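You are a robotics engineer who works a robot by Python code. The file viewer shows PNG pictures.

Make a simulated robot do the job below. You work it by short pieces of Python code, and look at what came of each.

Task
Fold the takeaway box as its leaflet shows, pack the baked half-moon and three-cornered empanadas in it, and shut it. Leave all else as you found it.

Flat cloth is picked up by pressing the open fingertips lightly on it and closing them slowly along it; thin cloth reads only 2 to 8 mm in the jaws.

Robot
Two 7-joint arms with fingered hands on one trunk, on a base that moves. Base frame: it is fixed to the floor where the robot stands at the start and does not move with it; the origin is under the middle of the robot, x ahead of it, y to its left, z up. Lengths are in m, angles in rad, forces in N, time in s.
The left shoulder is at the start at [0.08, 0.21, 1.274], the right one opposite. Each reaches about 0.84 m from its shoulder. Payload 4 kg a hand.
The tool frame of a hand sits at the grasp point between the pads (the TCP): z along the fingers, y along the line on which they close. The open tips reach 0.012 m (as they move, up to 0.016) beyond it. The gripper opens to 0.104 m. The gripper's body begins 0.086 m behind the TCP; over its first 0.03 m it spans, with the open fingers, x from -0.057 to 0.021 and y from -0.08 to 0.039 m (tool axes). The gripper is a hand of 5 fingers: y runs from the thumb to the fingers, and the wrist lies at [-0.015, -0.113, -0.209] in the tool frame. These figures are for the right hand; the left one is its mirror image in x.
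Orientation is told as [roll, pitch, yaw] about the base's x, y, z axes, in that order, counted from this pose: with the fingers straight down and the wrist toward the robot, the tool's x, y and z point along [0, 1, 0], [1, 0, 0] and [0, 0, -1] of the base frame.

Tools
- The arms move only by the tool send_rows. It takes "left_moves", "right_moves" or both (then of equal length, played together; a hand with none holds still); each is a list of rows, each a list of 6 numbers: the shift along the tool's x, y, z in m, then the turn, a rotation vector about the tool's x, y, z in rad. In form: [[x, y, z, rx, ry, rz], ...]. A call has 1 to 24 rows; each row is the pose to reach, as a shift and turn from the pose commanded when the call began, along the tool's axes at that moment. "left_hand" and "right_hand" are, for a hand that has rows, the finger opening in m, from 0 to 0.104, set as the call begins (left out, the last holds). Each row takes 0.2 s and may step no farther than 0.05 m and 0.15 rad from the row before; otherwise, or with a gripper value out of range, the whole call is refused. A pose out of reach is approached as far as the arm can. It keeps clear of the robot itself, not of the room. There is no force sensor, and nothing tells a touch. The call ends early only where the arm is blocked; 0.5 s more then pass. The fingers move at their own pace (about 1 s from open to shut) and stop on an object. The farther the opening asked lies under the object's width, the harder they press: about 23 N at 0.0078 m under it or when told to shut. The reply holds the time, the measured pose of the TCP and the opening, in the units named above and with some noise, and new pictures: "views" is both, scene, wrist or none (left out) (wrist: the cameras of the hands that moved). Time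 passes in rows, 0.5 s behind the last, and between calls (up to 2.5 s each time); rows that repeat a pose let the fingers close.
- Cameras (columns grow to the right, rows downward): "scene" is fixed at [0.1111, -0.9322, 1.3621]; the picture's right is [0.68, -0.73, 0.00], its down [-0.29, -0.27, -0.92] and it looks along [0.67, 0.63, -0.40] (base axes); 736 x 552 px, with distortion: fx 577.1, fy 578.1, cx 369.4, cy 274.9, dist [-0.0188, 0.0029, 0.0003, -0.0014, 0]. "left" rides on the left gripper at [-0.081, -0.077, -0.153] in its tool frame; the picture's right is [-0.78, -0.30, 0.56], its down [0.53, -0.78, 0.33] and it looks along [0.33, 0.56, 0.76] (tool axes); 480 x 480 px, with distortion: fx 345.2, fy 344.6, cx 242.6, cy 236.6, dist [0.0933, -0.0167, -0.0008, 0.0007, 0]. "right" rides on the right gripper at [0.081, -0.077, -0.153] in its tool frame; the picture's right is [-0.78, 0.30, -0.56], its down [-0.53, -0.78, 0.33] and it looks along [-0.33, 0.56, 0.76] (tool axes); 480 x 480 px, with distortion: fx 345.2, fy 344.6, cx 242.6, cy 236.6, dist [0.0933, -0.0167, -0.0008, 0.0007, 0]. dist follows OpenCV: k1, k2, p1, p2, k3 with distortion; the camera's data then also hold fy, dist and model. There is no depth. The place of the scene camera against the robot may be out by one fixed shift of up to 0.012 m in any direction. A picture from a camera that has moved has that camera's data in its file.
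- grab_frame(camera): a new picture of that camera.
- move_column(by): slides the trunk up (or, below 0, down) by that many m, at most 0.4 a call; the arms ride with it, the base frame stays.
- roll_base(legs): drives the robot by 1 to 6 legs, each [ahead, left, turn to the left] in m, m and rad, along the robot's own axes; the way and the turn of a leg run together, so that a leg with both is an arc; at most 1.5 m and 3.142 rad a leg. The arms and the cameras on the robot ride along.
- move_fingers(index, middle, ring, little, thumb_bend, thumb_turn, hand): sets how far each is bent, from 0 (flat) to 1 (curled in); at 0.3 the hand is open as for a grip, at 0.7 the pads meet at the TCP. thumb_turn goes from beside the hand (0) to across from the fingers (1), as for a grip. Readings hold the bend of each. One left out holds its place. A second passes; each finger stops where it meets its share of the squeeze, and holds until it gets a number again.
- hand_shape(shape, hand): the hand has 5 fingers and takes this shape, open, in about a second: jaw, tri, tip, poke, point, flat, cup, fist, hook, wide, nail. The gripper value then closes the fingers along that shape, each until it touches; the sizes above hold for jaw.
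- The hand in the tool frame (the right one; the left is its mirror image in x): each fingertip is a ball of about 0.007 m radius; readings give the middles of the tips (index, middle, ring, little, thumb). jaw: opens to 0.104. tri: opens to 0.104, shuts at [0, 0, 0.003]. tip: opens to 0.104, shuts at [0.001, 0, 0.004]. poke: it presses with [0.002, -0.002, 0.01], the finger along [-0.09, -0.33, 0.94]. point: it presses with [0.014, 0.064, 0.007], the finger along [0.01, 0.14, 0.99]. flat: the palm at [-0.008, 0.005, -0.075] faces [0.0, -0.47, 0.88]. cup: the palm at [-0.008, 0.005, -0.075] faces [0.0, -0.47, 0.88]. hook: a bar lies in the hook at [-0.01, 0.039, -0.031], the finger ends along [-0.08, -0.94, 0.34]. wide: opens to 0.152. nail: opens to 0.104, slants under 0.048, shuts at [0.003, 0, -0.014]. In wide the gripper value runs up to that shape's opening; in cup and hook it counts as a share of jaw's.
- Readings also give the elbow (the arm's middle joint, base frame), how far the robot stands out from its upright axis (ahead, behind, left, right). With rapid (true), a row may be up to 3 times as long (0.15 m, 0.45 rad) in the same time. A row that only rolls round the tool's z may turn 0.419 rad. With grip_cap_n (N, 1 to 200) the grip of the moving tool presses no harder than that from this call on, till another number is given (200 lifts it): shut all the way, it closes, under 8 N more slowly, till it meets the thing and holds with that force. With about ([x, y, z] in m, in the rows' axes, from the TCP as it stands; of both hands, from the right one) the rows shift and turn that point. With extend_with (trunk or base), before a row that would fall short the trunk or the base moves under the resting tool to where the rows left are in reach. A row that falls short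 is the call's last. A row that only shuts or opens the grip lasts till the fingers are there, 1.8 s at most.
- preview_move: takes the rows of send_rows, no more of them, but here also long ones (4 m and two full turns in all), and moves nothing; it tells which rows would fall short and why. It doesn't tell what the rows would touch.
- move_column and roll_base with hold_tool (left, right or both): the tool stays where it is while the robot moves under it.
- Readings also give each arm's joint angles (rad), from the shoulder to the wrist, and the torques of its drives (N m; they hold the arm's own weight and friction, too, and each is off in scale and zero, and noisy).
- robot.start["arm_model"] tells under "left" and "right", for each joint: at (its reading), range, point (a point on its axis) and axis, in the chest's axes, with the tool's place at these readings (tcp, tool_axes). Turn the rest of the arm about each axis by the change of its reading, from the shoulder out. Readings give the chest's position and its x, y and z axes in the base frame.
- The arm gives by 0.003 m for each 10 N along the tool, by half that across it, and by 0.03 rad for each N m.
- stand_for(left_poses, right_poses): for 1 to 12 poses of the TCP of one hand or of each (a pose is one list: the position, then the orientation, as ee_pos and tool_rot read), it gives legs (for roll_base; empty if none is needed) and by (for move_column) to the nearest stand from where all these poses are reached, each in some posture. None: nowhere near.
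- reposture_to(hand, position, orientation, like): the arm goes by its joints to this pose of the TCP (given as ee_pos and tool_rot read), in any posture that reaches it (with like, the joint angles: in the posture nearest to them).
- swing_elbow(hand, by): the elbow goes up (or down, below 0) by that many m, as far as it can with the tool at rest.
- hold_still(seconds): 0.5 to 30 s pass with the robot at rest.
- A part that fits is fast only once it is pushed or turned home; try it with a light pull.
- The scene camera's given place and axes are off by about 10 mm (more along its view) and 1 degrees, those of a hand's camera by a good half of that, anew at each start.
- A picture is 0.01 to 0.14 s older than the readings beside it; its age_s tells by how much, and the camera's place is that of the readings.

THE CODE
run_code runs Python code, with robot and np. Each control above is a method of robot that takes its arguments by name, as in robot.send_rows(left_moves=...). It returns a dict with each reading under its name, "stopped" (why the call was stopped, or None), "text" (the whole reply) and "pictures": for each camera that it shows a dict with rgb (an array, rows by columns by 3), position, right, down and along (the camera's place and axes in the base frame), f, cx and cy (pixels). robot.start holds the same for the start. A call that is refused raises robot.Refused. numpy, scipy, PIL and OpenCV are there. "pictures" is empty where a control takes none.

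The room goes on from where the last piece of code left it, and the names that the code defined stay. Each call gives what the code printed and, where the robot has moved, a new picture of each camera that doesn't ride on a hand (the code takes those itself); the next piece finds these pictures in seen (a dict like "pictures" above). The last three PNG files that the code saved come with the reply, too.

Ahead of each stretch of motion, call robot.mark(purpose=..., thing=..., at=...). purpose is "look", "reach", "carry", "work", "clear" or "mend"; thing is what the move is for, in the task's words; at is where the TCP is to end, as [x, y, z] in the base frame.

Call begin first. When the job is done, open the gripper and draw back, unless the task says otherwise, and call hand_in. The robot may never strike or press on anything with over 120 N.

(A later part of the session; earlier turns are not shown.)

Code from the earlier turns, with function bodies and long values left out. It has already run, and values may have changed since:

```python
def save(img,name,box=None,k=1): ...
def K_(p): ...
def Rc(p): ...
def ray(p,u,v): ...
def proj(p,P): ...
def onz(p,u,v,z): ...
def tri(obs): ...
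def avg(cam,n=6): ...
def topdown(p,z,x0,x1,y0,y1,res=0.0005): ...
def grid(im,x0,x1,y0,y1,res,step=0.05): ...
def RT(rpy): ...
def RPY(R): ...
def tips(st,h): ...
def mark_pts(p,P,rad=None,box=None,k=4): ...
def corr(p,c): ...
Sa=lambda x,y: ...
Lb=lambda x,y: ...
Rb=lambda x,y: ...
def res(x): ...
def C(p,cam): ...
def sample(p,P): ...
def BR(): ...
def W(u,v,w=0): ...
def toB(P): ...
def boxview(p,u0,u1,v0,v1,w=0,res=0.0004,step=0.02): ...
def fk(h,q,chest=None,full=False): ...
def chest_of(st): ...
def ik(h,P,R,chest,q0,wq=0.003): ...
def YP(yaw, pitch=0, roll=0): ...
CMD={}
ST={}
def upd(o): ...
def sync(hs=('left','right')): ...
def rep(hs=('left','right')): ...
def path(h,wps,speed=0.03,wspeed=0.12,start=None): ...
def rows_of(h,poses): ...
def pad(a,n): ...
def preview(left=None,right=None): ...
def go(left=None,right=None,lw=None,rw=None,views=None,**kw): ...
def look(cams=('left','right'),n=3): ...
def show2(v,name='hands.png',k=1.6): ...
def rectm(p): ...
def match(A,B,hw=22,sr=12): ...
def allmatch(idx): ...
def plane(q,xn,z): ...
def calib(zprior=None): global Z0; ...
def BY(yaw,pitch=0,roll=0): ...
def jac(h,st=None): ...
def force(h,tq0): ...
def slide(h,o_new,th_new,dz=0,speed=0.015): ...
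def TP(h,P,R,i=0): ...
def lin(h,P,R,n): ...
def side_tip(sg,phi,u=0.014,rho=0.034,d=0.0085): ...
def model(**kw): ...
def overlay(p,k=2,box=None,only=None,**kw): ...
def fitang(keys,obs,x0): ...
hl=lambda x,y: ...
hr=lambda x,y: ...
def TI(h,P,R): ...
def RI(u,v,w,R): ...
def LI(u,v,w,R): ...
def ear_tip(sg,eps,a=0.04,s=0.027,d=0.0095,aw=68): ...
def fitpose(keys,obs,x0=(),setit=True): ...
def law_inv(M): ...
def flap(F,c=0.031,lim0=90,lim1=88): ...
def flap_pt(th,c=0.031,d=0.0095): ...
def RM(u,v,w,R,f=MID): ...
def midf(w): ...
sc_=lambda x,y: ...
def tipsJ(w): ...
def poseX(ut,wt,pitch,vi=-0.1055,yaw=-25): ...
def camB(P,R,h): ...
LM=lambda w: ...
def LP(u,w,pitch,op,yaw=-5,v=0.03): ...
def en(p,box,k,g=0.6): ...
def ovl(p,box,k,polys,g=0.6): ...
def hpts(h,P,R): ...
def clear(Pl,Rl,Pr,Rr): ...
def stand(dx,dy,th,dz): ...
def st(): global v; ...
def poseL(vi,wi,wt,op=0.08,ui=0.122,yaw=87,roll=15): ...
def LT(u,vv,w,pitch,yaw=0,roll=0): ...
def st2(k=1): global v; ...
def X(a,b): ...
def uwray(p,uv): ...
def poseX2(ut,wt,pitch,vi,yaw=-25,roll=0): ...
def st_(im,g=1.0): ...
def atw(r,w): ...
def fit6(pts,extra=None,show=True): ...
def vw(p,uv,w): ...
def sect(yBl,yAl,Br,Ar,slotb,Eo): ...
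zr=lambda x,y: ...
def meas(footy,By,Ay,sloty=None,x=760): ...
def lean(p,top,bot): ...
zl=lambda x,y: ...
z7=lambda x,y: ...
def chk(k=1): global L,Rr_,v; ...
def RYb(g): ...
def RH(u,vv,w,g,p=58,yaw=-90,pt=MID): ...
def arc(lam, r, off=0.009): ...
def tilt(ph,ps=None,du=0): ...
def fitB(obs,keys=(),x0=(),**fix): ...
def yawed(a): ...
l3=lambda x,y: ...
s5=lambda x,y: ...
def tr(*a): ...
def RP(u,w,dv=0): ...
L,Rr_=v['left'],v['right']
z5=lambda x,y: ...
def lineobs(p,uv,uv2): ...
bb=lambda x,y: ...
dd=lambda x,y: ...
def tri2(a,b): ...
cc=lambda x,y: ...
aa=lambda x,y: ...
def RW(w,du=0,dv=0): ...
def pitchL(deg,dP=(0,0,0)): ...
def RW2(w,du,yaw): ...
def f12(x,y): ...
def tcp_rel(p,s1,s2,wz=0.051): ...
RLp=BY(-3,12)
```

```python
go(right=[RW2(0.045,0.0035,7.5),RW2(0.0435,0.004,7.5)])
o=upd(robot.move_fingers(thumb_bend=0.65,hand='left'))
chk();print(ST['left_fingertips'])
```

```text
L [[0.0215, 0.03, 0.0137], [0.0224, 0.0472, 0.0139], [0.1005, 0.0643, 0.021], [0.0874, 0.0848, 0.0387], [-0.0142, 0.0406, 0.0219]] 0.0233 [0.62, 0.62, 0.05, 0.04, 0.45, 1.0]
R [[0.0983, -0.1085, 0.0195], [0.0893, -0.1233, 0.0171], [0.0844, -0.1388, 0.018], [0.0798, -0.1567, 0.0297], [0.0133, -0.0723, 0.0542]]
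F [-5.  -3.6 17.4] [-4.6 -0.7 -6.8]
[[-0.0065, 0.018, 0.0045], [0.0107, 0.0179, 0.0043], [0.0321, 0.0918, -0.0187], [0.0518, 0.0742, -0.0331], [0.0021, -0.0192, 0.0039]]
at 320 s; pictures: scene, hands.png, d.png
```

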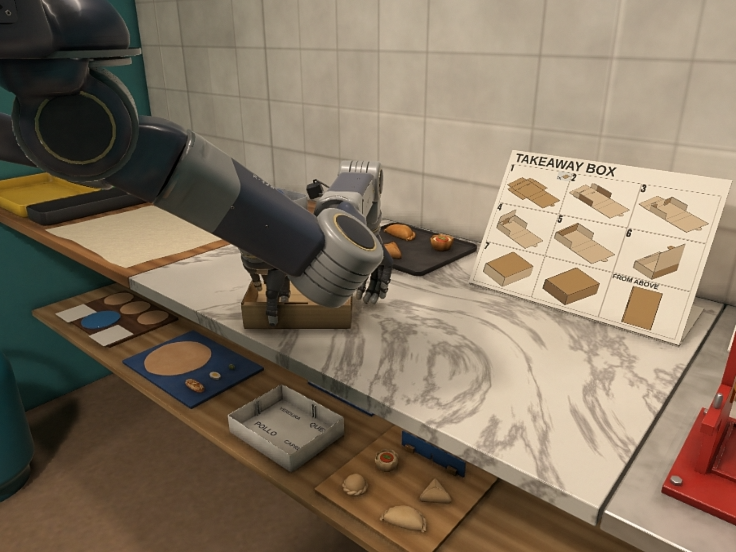

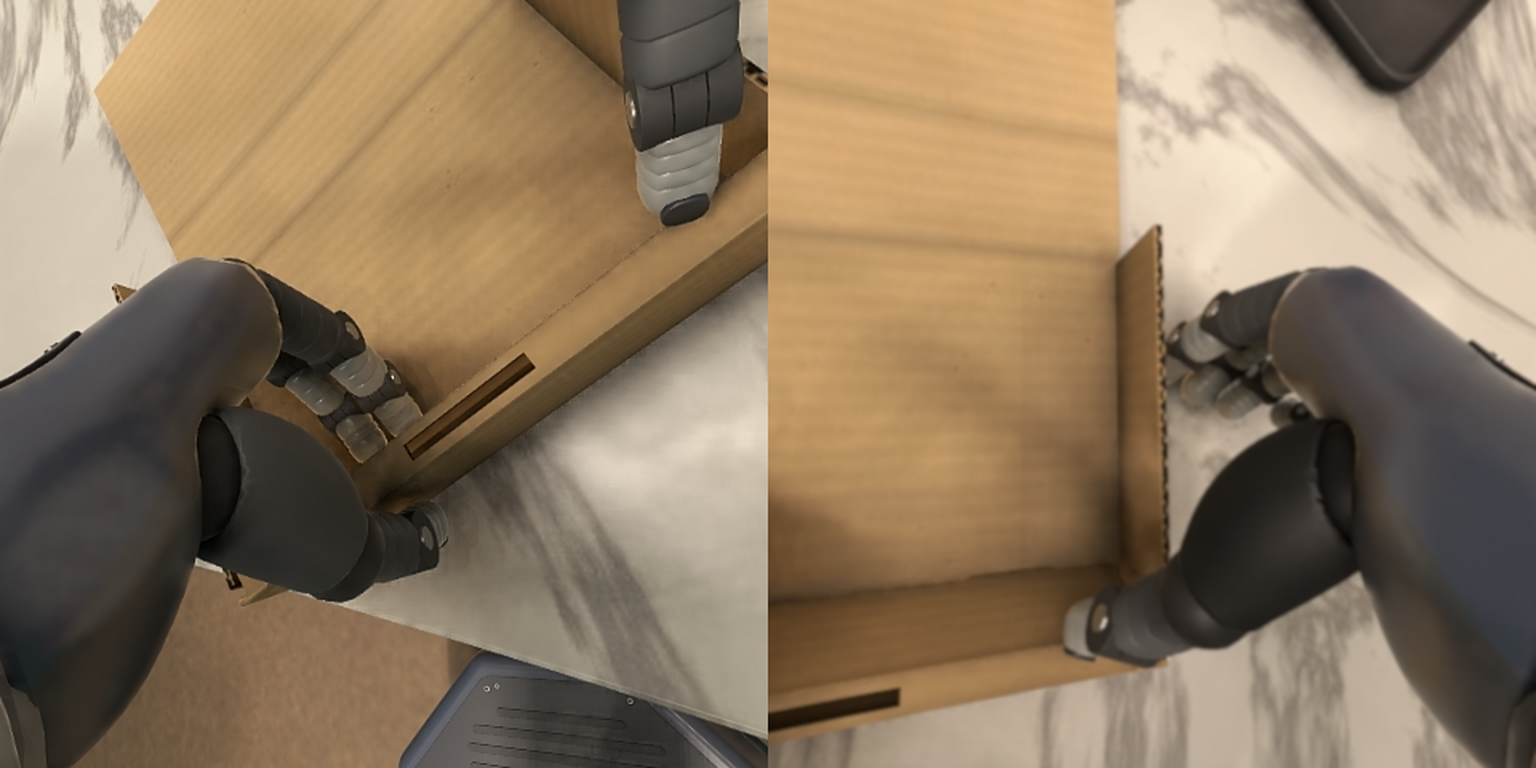

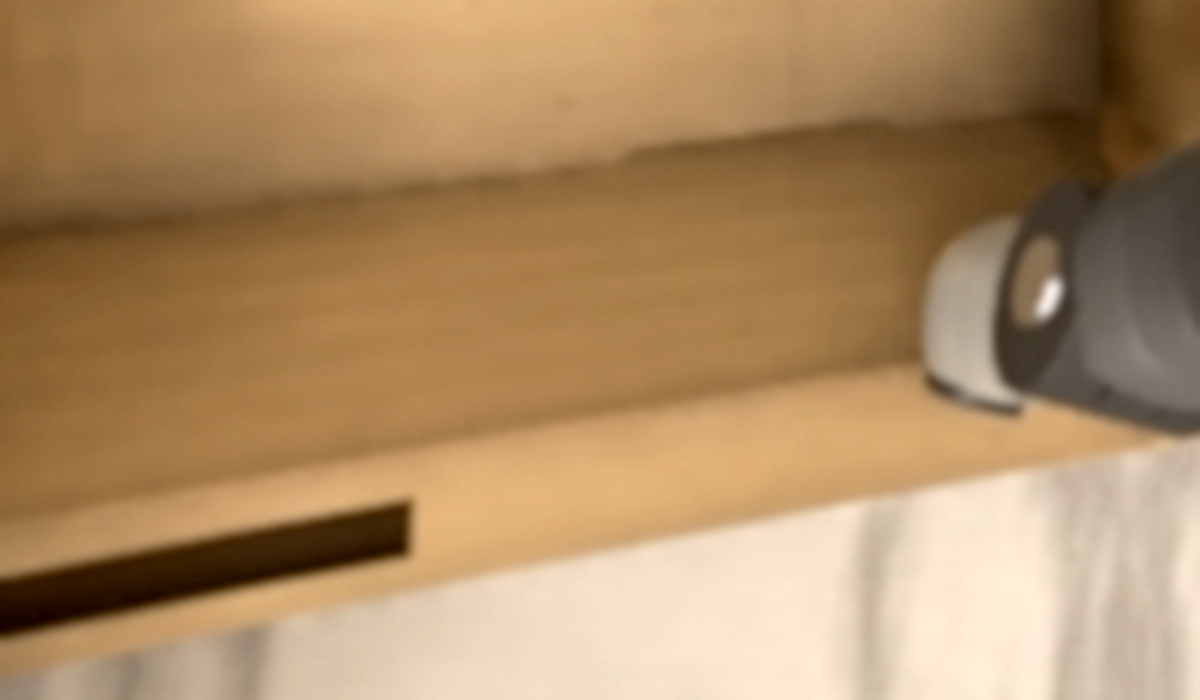

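```python
o=upd(robot.move_fingers(index=0.66,middle=0.66,hand='left'))
chk();print(ST['left_fingertips'])
```

```text
L [[0.0165, 0.0313, 0.0142], [0.0149, 0.0496, 0.0138], [0.1, 0.0644, 0.0197], [0.0868, 0.085, 0.0374], [-0.0175, 0.0402, 0.0216]] 0.0204 [0.65, 0.67, 0.05, 0.05, 0.63, 1.0]
R [[0.0979, -0.1084, 0.0194], [0.089, -0.1233, 0.0171], [0.0841, -0.1388, 0.018], [0.0797, -0.1567, 0.0297], [0.014, -0.0732, 0.0552]]
F [-6.4 -4.4 18.2] [-3.1  0.7 -6.4]
[[-0.0057, 0.0133, 0.0036], [0.0125, 0.0108, 0.0045], [0.0321, 0.0918, -0.0187], [0.0518, 0.0742, -0.0331], [0.0013, -0.022, 0.0035]]
at 321 s; pictures: scene, hands.png, d.png
```

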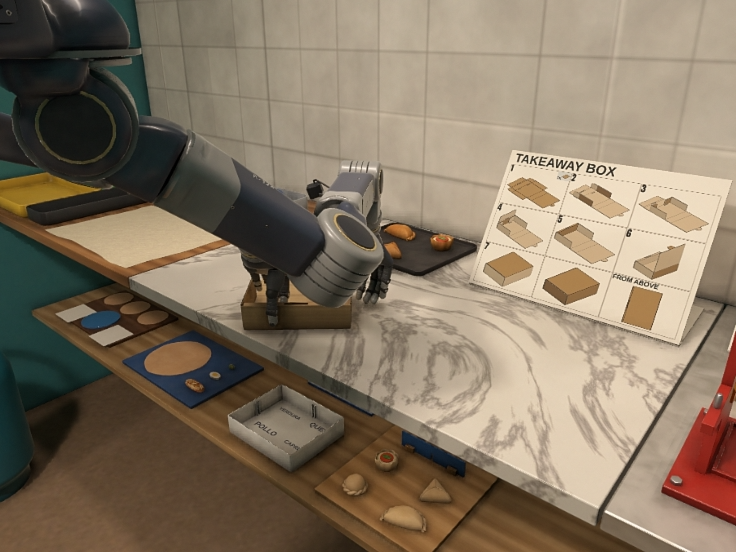

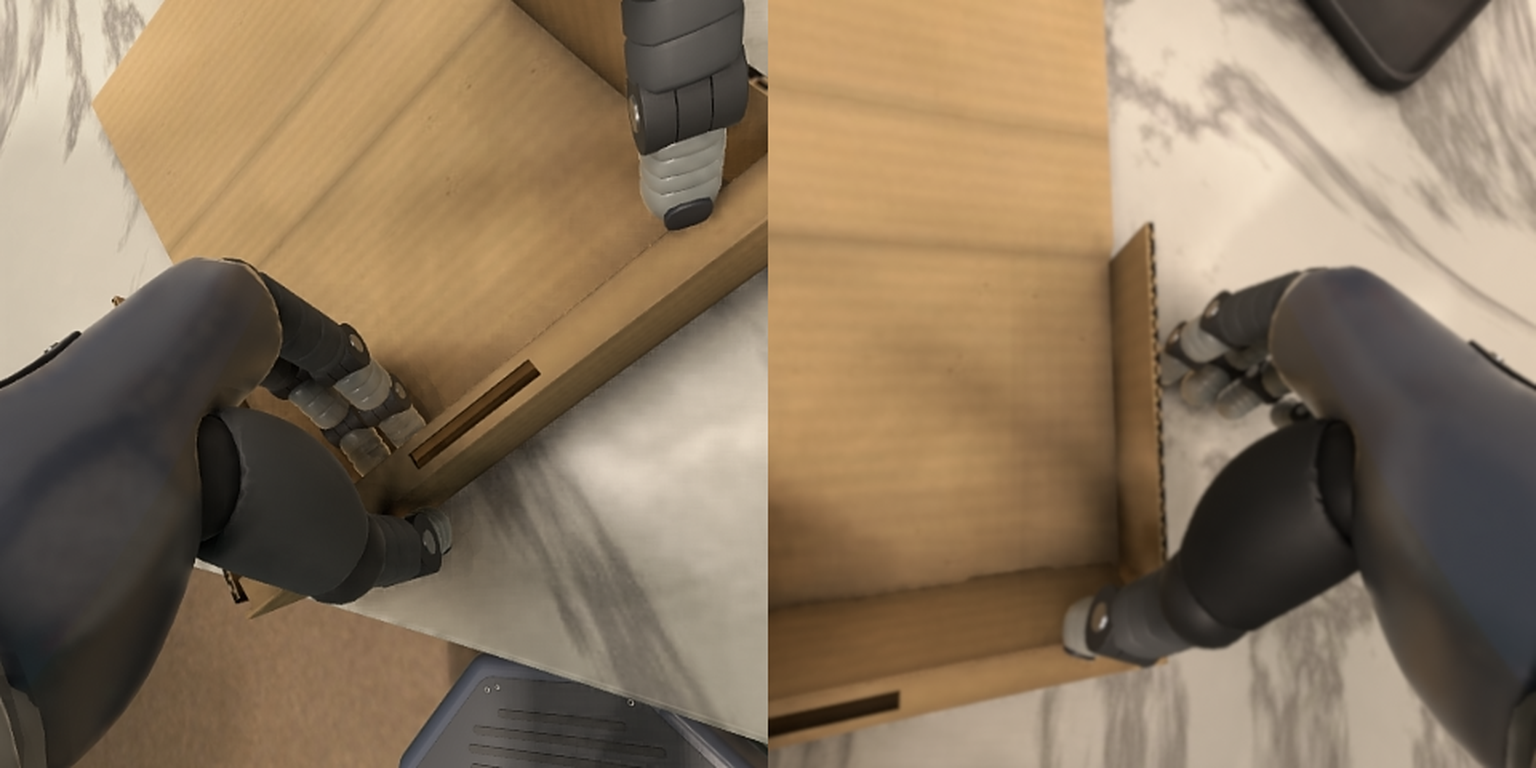

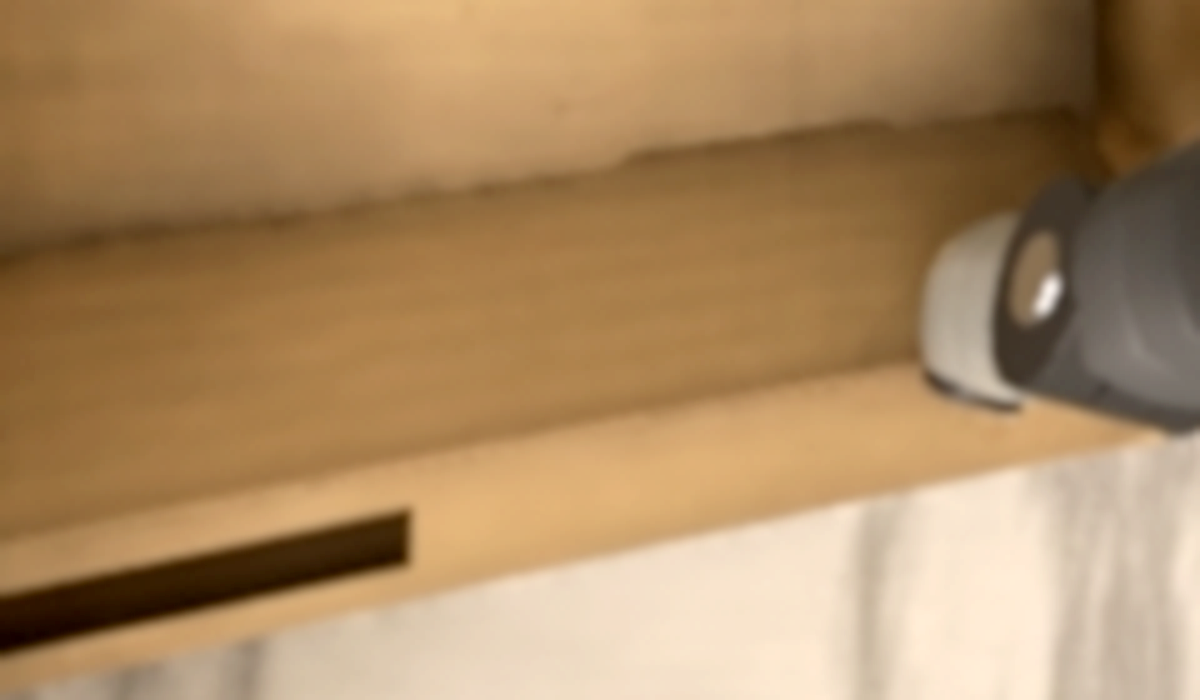

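```python
fitpose(['aL','aR'],[(L,'lid',3,hl(92,102)),(L,'base',2,hl(513,3)),(L,'wallL',1,hl(237,604)),(L,'wallL',2,hl(113,298)),(Rr_,'base',2,hr(1111,260)),(Rr_,'wallR',2,hr(1151,222))],x0=(85,85))
print(tri2(hl(529,359),dd(412,509)),tri2(hl(541,374),dd(410,563)))
for w in (0.001,): print(w,vw(Rr_,dd(660,150),w).round(4),vw(Rr_,dd(880,122),w).round(4),vw(Rr_,dd(300,213),w+.003).round(4))
for w in (0.048,0.052): print(w,'B',vw(Rr_,dd(600,418),w).round(4),vw(L,hl(580,302),w).round(4),'A',vw(Rr_,dd(600,556),w).round(4))
print(toB(tips(ST,'left')).round(4),toB(tips(ST,'right')).round(4));print(toB(ST['left_ee_pos']),toB(CMD['left'][0]),W(0,0.0975),W(0.3335,-0.098))
print([onz(C(L,'left'),*hl(*p),0.85).round(4) for p in ((200,566),(400,622),(760,735))])
```

```text
o [ 0.7094 -0.179   0.8519] th 43.8 {'aL': np.float64(86.4), 'aR': np.float64(87.1)} [ 2.   1.3 -1.6 -2.9 -0.4 -0.5 -0.1 -0.  -1.6  1.  -0.1  1.3]
(array([ 0.0056, -0.0219,  0.0491]), np.float64(0.0003)) (array([ 0.0008, -0.0217,  0.0477]), np.float64(0.0003))
0.001 [ 0.0208 -0.0428  0.001 ] [ 0.0206 -0.0683  0.001 ] [ 0.0203 -0.0065  0.004 ]
0.048 B [ 0.0096 -0.0368  0.048 ] [ 0.0096 -0.0405  0.048 ] A [-0.0019 -0.037   0.048 ]
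0.052 B [ 0.011  -0.0369  0.052 ] [ 0.0082 -0.0403  0.052 ] A [-0.0002 -0.037   0.052 ]
[[ 0.0238  0.0307  0.0142]
 [ 0.0232  0.0491  0.0138]
 [ 0.1089  0.0592  0.0197]
 [ 0.097   0.0804  0.0374]
 [-0.0097  0.0415  0.0216]] [[ 0.0973 -0.1133  0.0194]
 [ 0.0875 -0.1277  0.0171]
 [ 0.0819 -0.1429  0.018 ]
 [ 0.0764 -0.1605  0.0297]
 [ 0.0154 -0.0735  0.0552]]
[0.0122 0.0377 0.0205] [0.0141 0.038  0.0205] [ 0.6419 -0.1086  0.8519] [ 1.0179 -0.0189  0.8519]
[array([ 0.6307, -0.0345,  0.85  ]), array([ 0.6357, -0.1397,  0.85  ]), array([ 0.6407, -0.2473,  0.85  ])]
at 321 s; pictures: none, as the robot has not moved
```

```python
go(right=[RW2(0.046,0.004,7.5)])
o=upd(robot.move_fingers(index=0.675,middle=0.675,thumb_bend=0.72,hand='left'))
o=upd(robot.hold_still(seconds=0.5))
chk();print(ST['left_fingertips'])
```

```text
L [[0.023, 0.0313, 0.0141], [0.023, 0.0491, 0.0175], [0.1087, 0.0614, 0.0209], [0.0967, 0.0825, 0.0387], [-0.0057, 0.04, 0.0196]] 0.0159 [0.64, 0.69, 0.05, 0.05, 0.68, 1.0]
R [[0.0981, -0.1116, 0.0217], [0.0883, -0.126, 0.0193], [0.0826, -0.1411, 0.0203], [0.077, -0.1588, 0.032], [0.018, -0.0714, 0.0552]]
F [-4.5 -3.7 16.5] [-8.1  2.  -3.8]
[[-0.0072, 0.0131, 0.005], [0.0105, 0.0105, 0.0021], [0.0321, 0.0918, -0.0187], [0.0518, 0.0742, -0.0331], [-0.0017, -0.0169, 0.0057]]
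at 324 s; pictures: scene, hands.png, d.png
```

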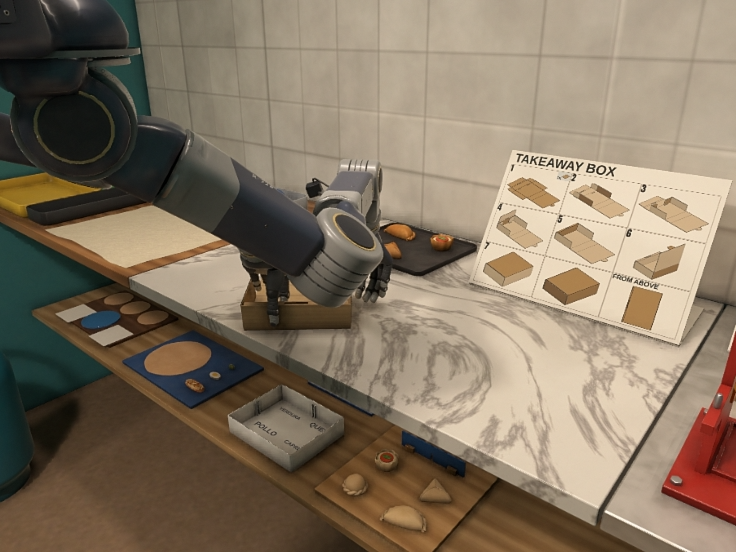

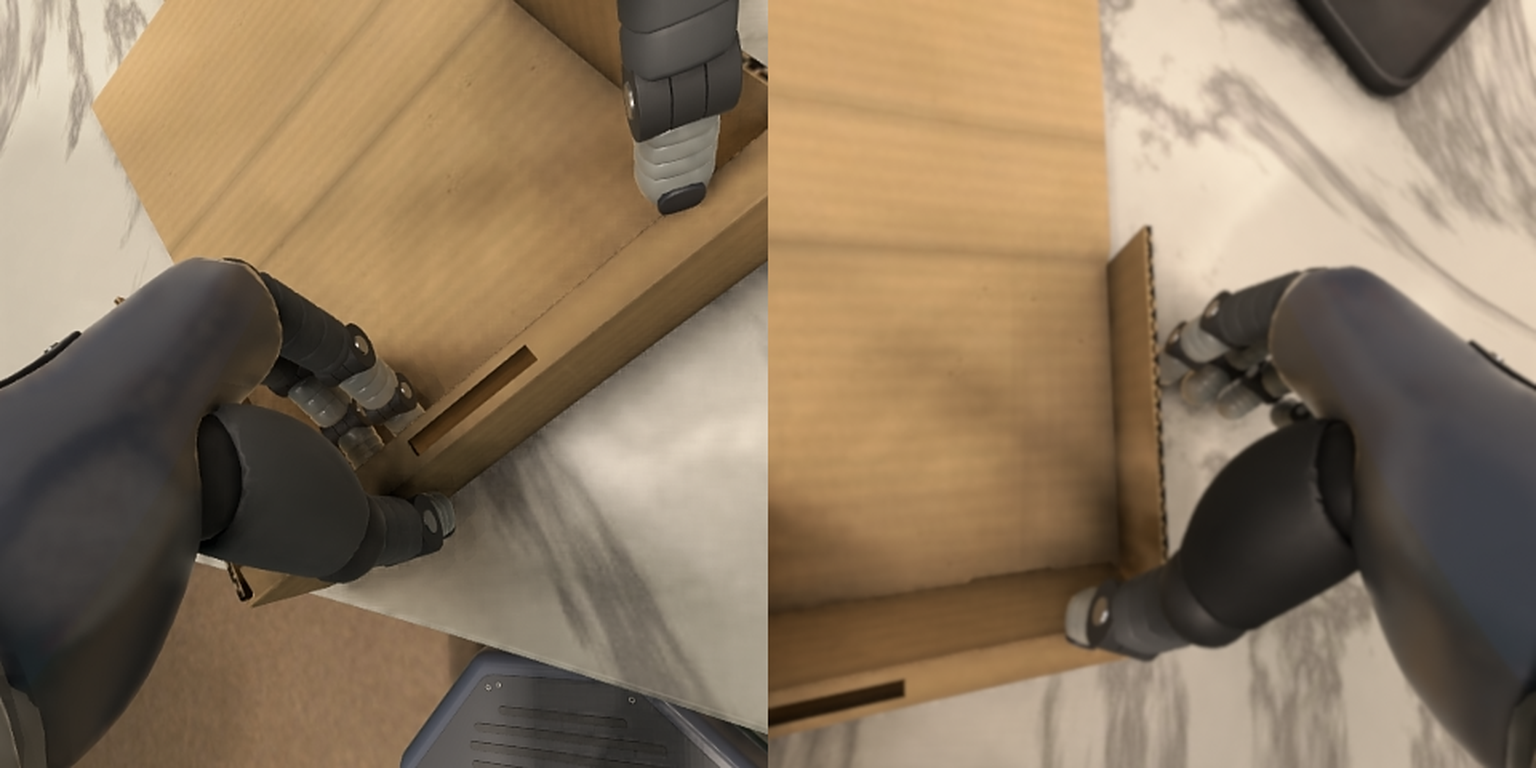

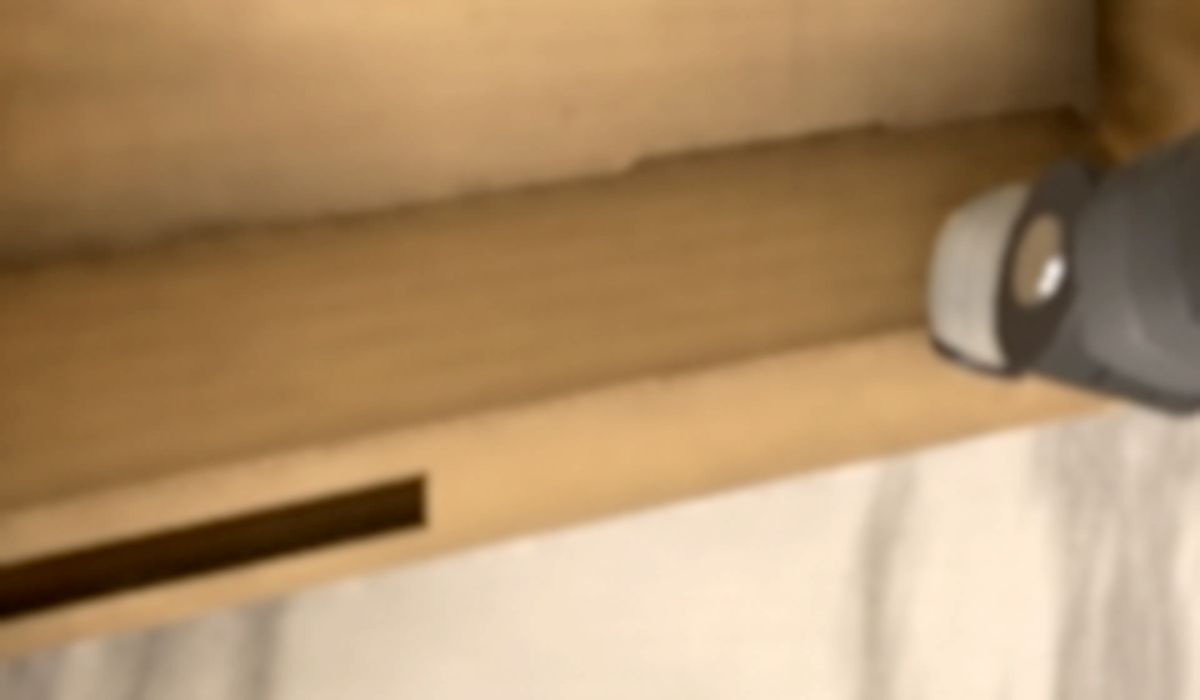

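```python
go(right=[RW2(0.048,0.003,7.5),RW2(0.050,0.002,7.5)])
o=upd(robot.move_fingers(index=0.71,middle=0.71,thumb_bend=0.72,hand='left'))
chk();print(ST['left_fingertips'])
```

```text
L [[0.018, 0.0327, 0.016], [0.0178, 0.0462, 0.0172], [0.1066, 0.0583, 0.0215], [0.0947, 0.0795, 0.0392], [-0.0043, 0.0387, 0.0204]] 0.0079 [0.67, 0.69, 0.05, 0.05, 0.73, 1.0]
R [[0.0968, -0.1128, 0.0241], [0.087, -0.1271, 0.0217], [0.0812, -0.1422, 0.0226], [0.0755, -0.1598, 0.0343], [0.0194, -0.0734, 0.0566]]
F [-0.9 -0.2 10. ] [-7.3 -0.7 -3.4]
[[-0.0033, 0.0097, 0.0045], [0.0101, 0.0078, 0.0036], [0.0321, 0.0918, -0.0187], [0.0518, 0.0742, -0.0331], [0.0001, -0.0135, 0.0049]]
at 326 s; pictures: scene, hands.png, d.png
```

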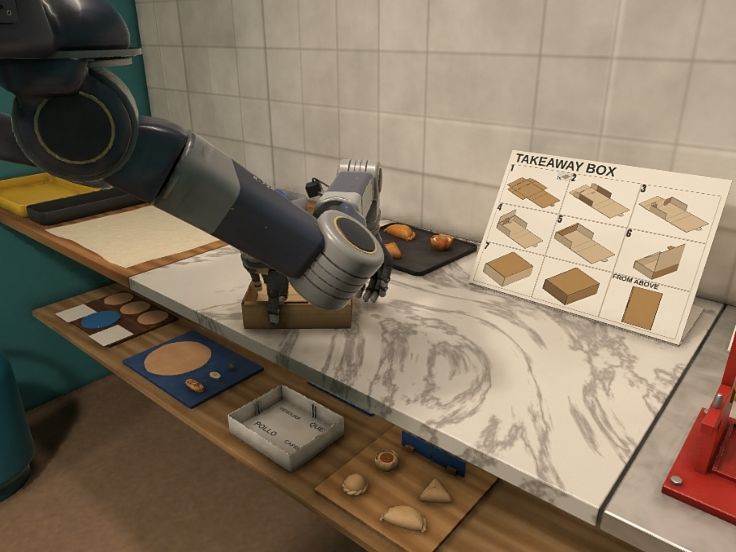

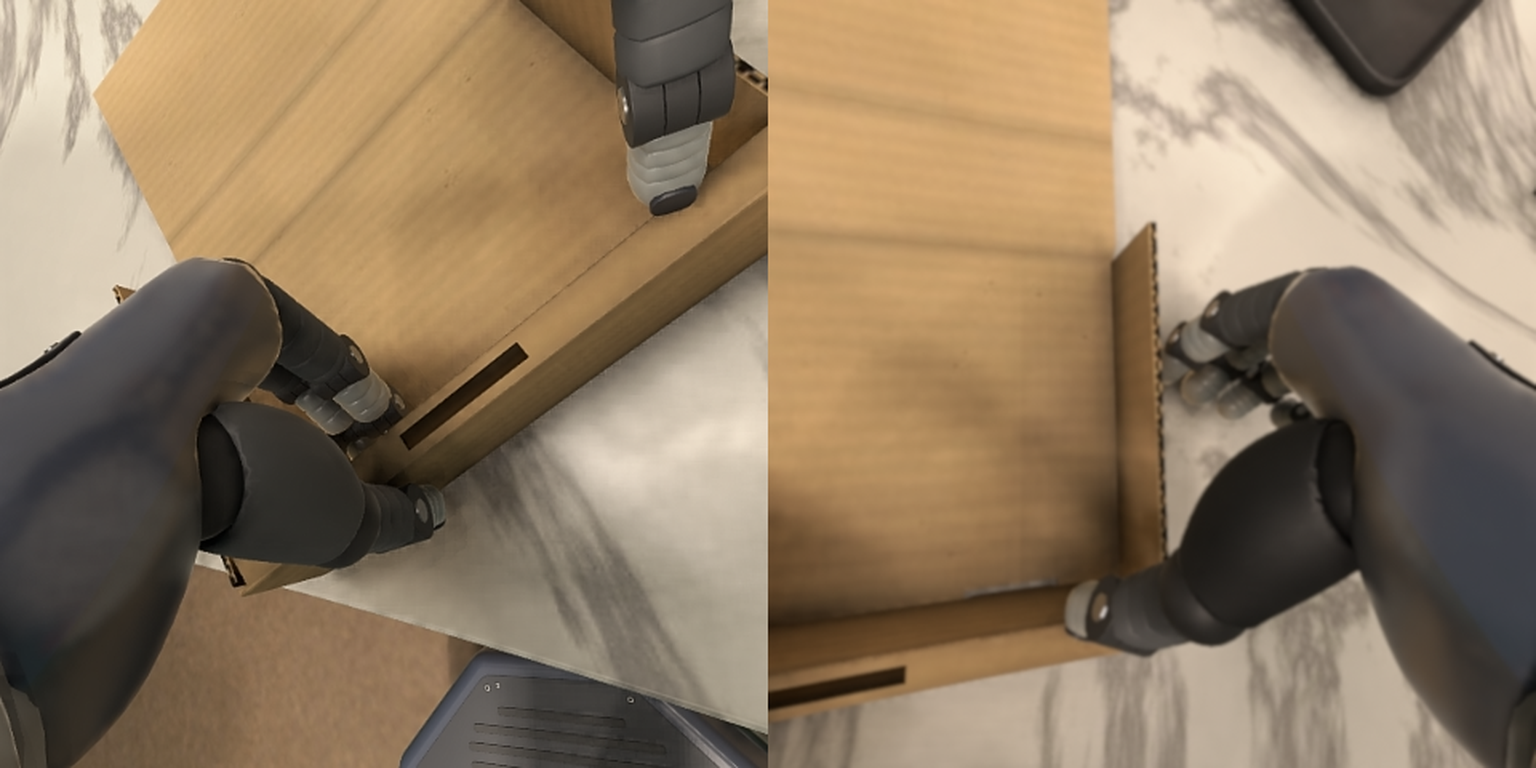

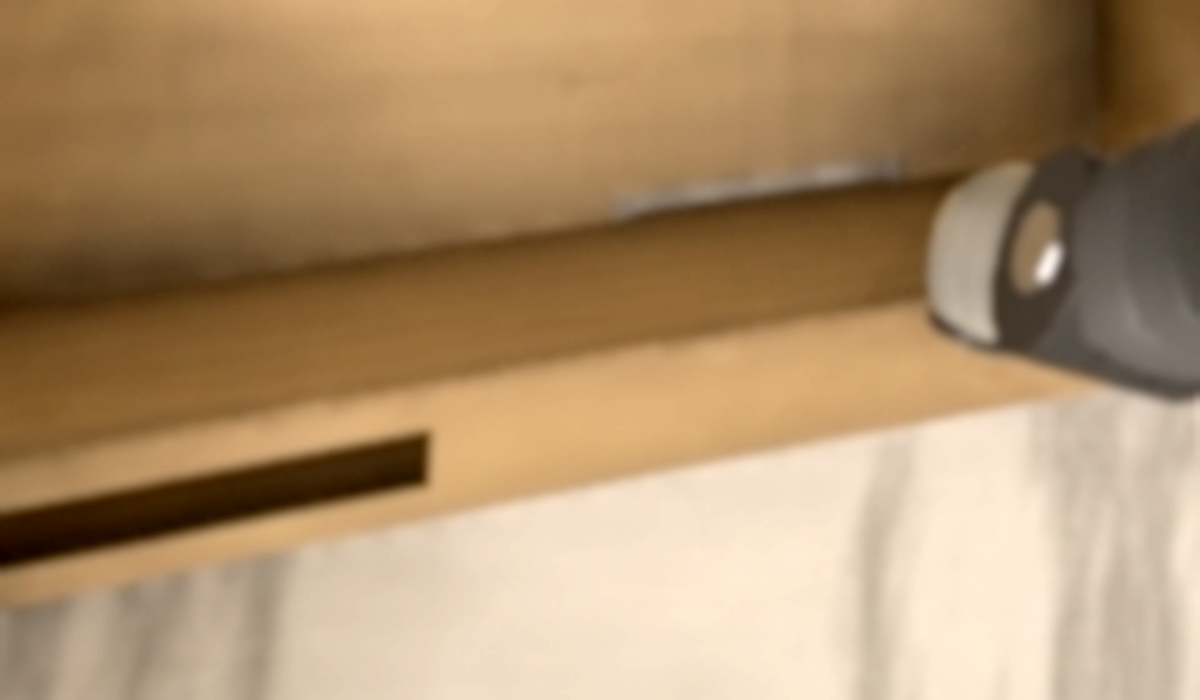

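```python
robot.mark(purpose='work',thing='tabs of the takeaway box',at=RW2(0.035,0.001,7.5)[0].tolist())
go(right=[RW2(0.046,0.0015,7.5),RW2(0.042,0.001,7.5),RW2(0.038,0.001,7.5),RW2(0.035,0.001,7.5)])
chk()
```

```text
L [[0.017, 0.0338, 0.0138], [0.0167, 0.0486, 0.0157], [0.1054, 0.0605, 0.0202], [0.0935, 0.0818, 0.0378], [-0.0054, 0.0411, 0.0189]] 0.0085 [0.67, 0.69, 0.05, 0.05, 0.73, 1.0]
R [[0.0987, -0.1128, 0.0181], [0.0889, -0.1271, 0.0156], [0.0832, -0.1423, 0.0165], [0.0776, -0.16, 0.0281], [0.0168, -0.0722, 0.0556]]
F [ 4.   0.2 23.7] [-7.6 -2.  -4.5]
at 327 s; pictures: scene, hands.png, d.png
```

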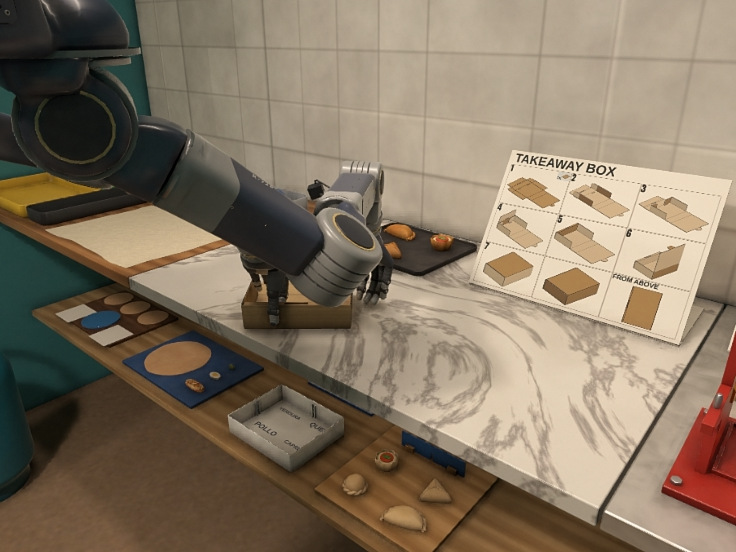

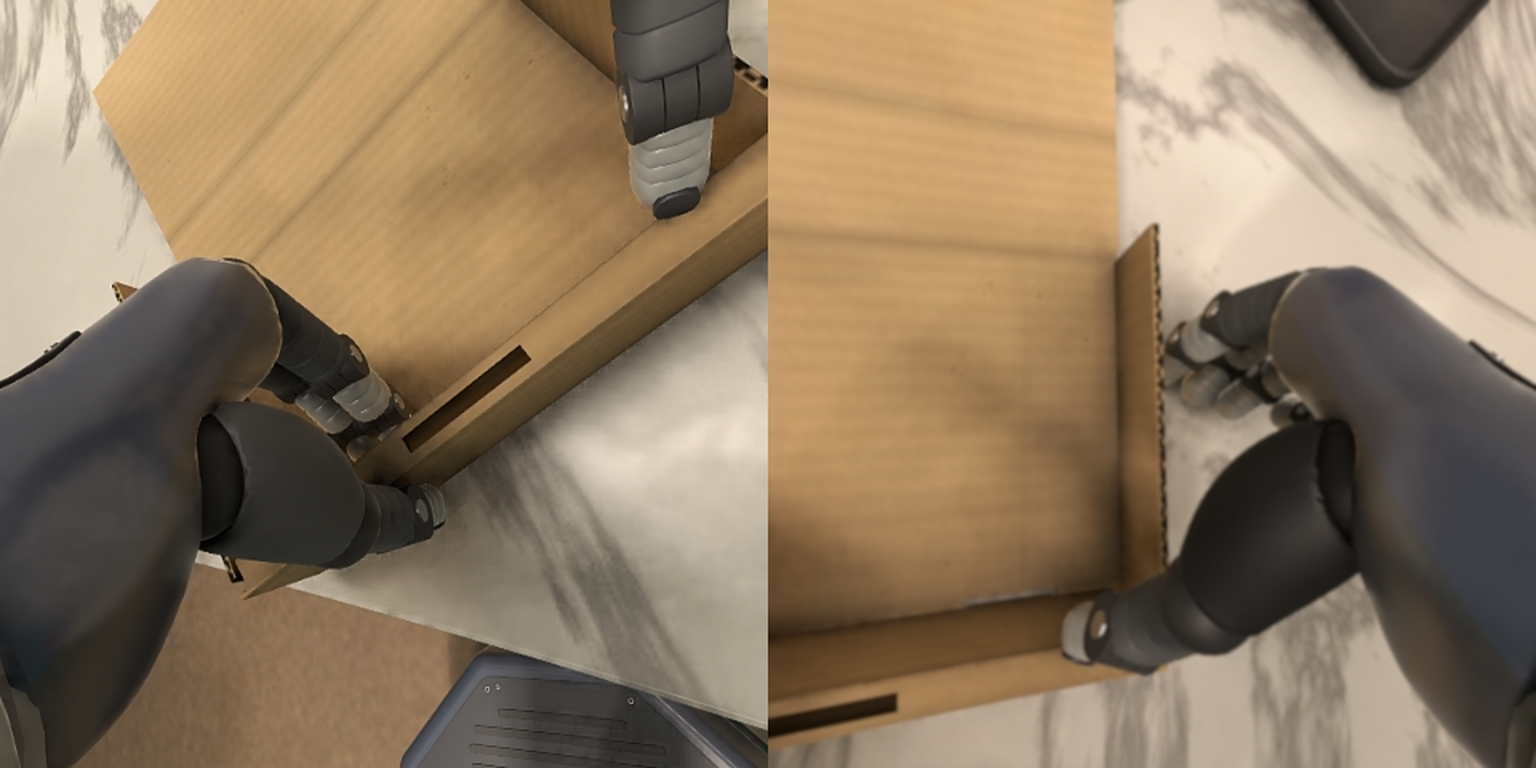

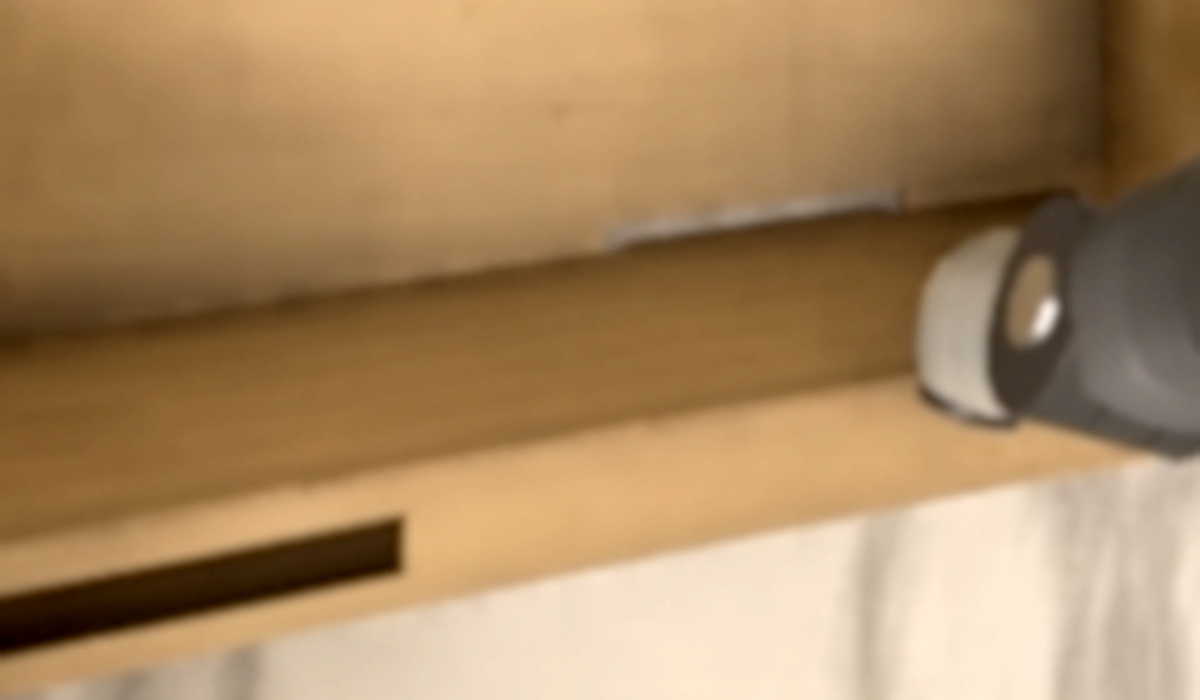

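```python
o=upd(robot.move_fingers(index=0.58,middle=0.58,thumb_bend=0.58,hand='left'))
go(right=[RW2(0.032,0.002,7.5),RW2(0.029,0.003,7.5)])
chk()
```

```text
L [[0.033, 0.03, 0.0129], [0.0352, 0.0474, 0.0119], [0.1094, 0.0607, 0.02], [0.0958, 0.0818, 0.038], [-0.0126, 0.0465, 0.0235]] 0.0343 [0.57, 0.57, 0.05, 0.05, 0.46, 1.0]
R [[0.0994, -0.1132, 0.0152], [0.0896, -0.1275, 0.0128], [0.0839, -0.1427, 0.0136], [0.0786, -0.1606, 0.0251], [0.0156, -0.0724, 0.0543]]
F [-3.9 -4.1 32.3] [-4.5 -0.6 -7.3]
at 330 s; pictures: scene, hands.png, d.png
```

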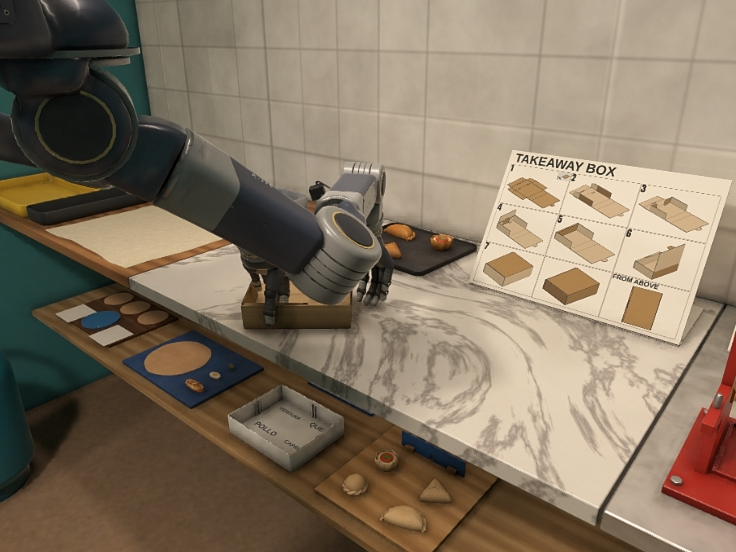

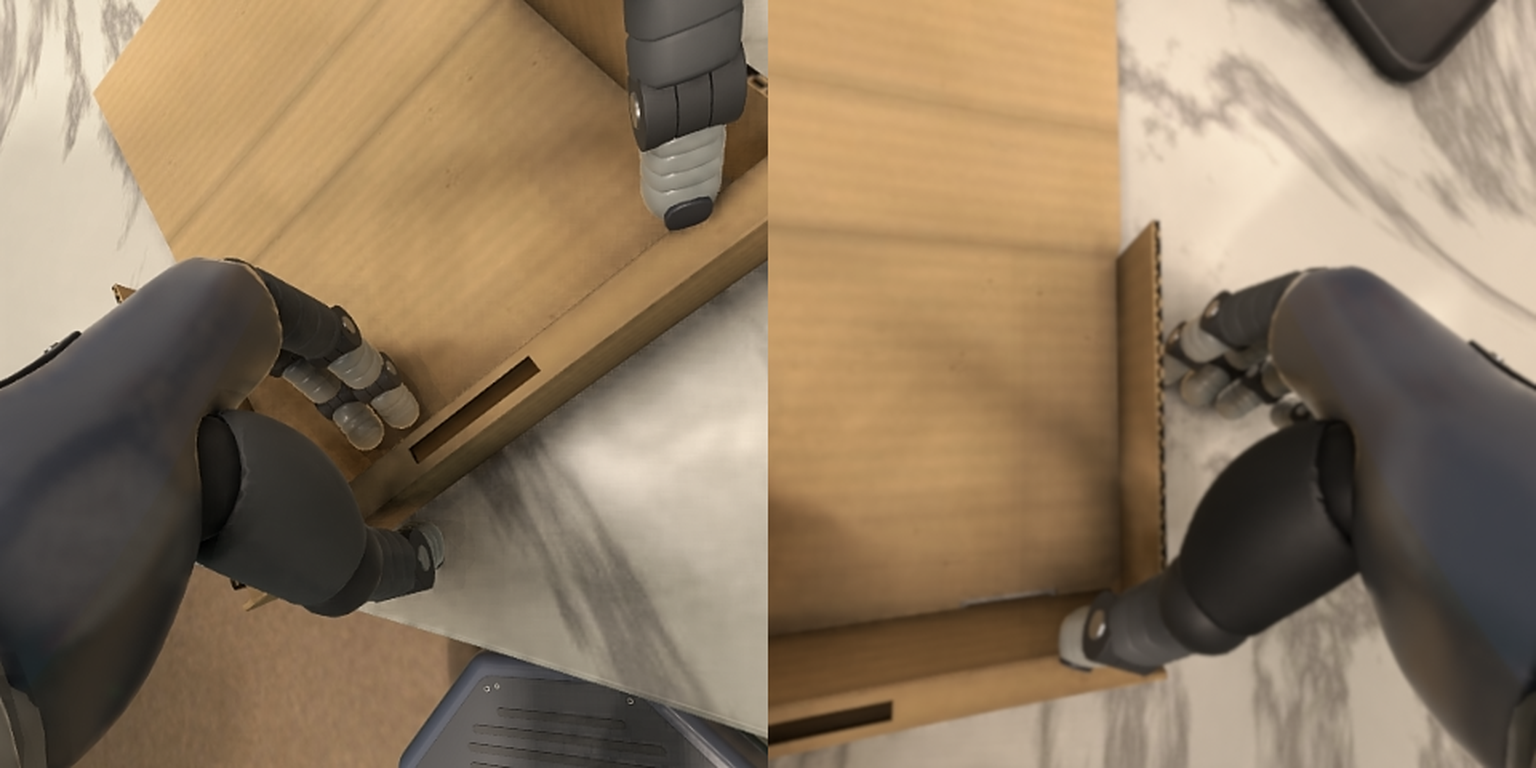

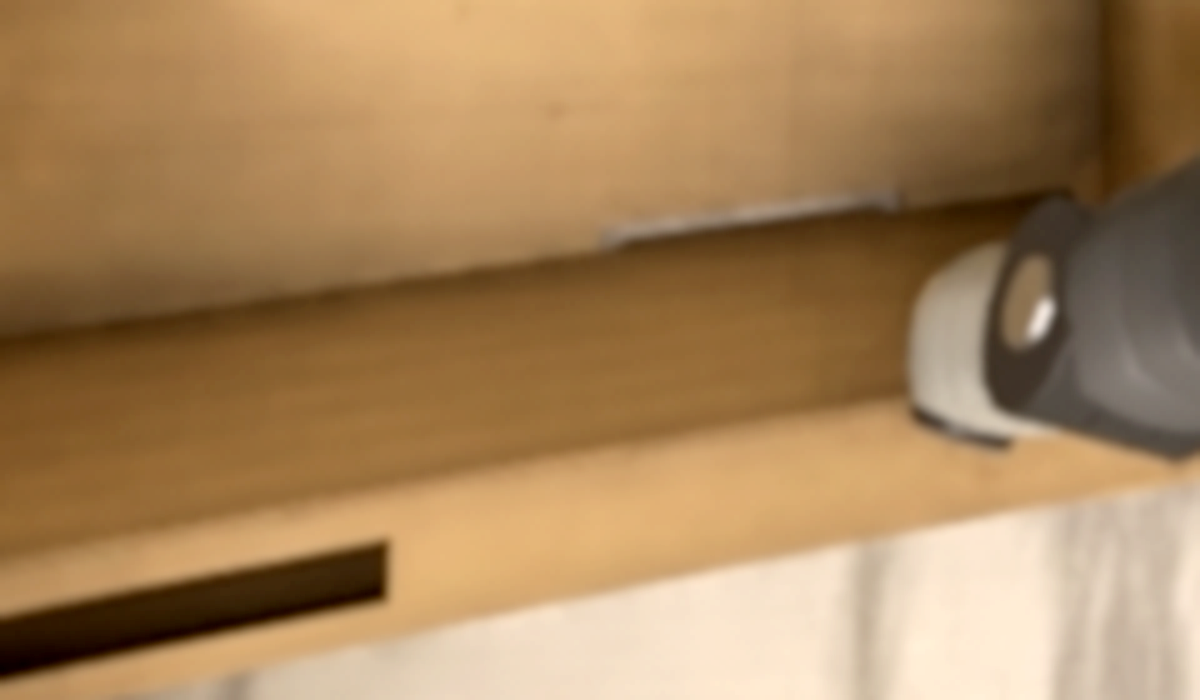

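```python
robot.mark(purpose='clear',thing='front wall of the takeaway box',at=RW2(0.067,0.001,6)[0].tolist())
go(right=[RW2(0.037,0.002,7.5),RW2(0.046,0.001,7.5),RW2(0.055,0.001,7.0),RW2(0.062,0.001,6.5),RW2(0.067,0.001,6)])
RPR=CMD['right'][1]
chk()
```

```text
L [[0.034, 0.0279, 0.0127], [0.0362, 0.0452, 0.0117], [0.1103, 0.0585, 0.0198], [0.0968, 0.0796, 0.0377], [-0.0116, 0.0427, 0.0236]] 0.0336 [0.57, 0.57, 0.05, 0.05, 0.51, 1.0]
R [[0.0931, -0.1136, 0.0355], [0.083, -0.1276, 0.0331], [0.0769, -0.1427, 0.034], [0.0706, -0.16, 0.0458], [0.014, -0.0717, 0.0676]]
F [ 0.3 -0.  -1.5] [-5.  -0.5 -6.1]
at 332 s; pictures: scene, hands.png, d.png
```

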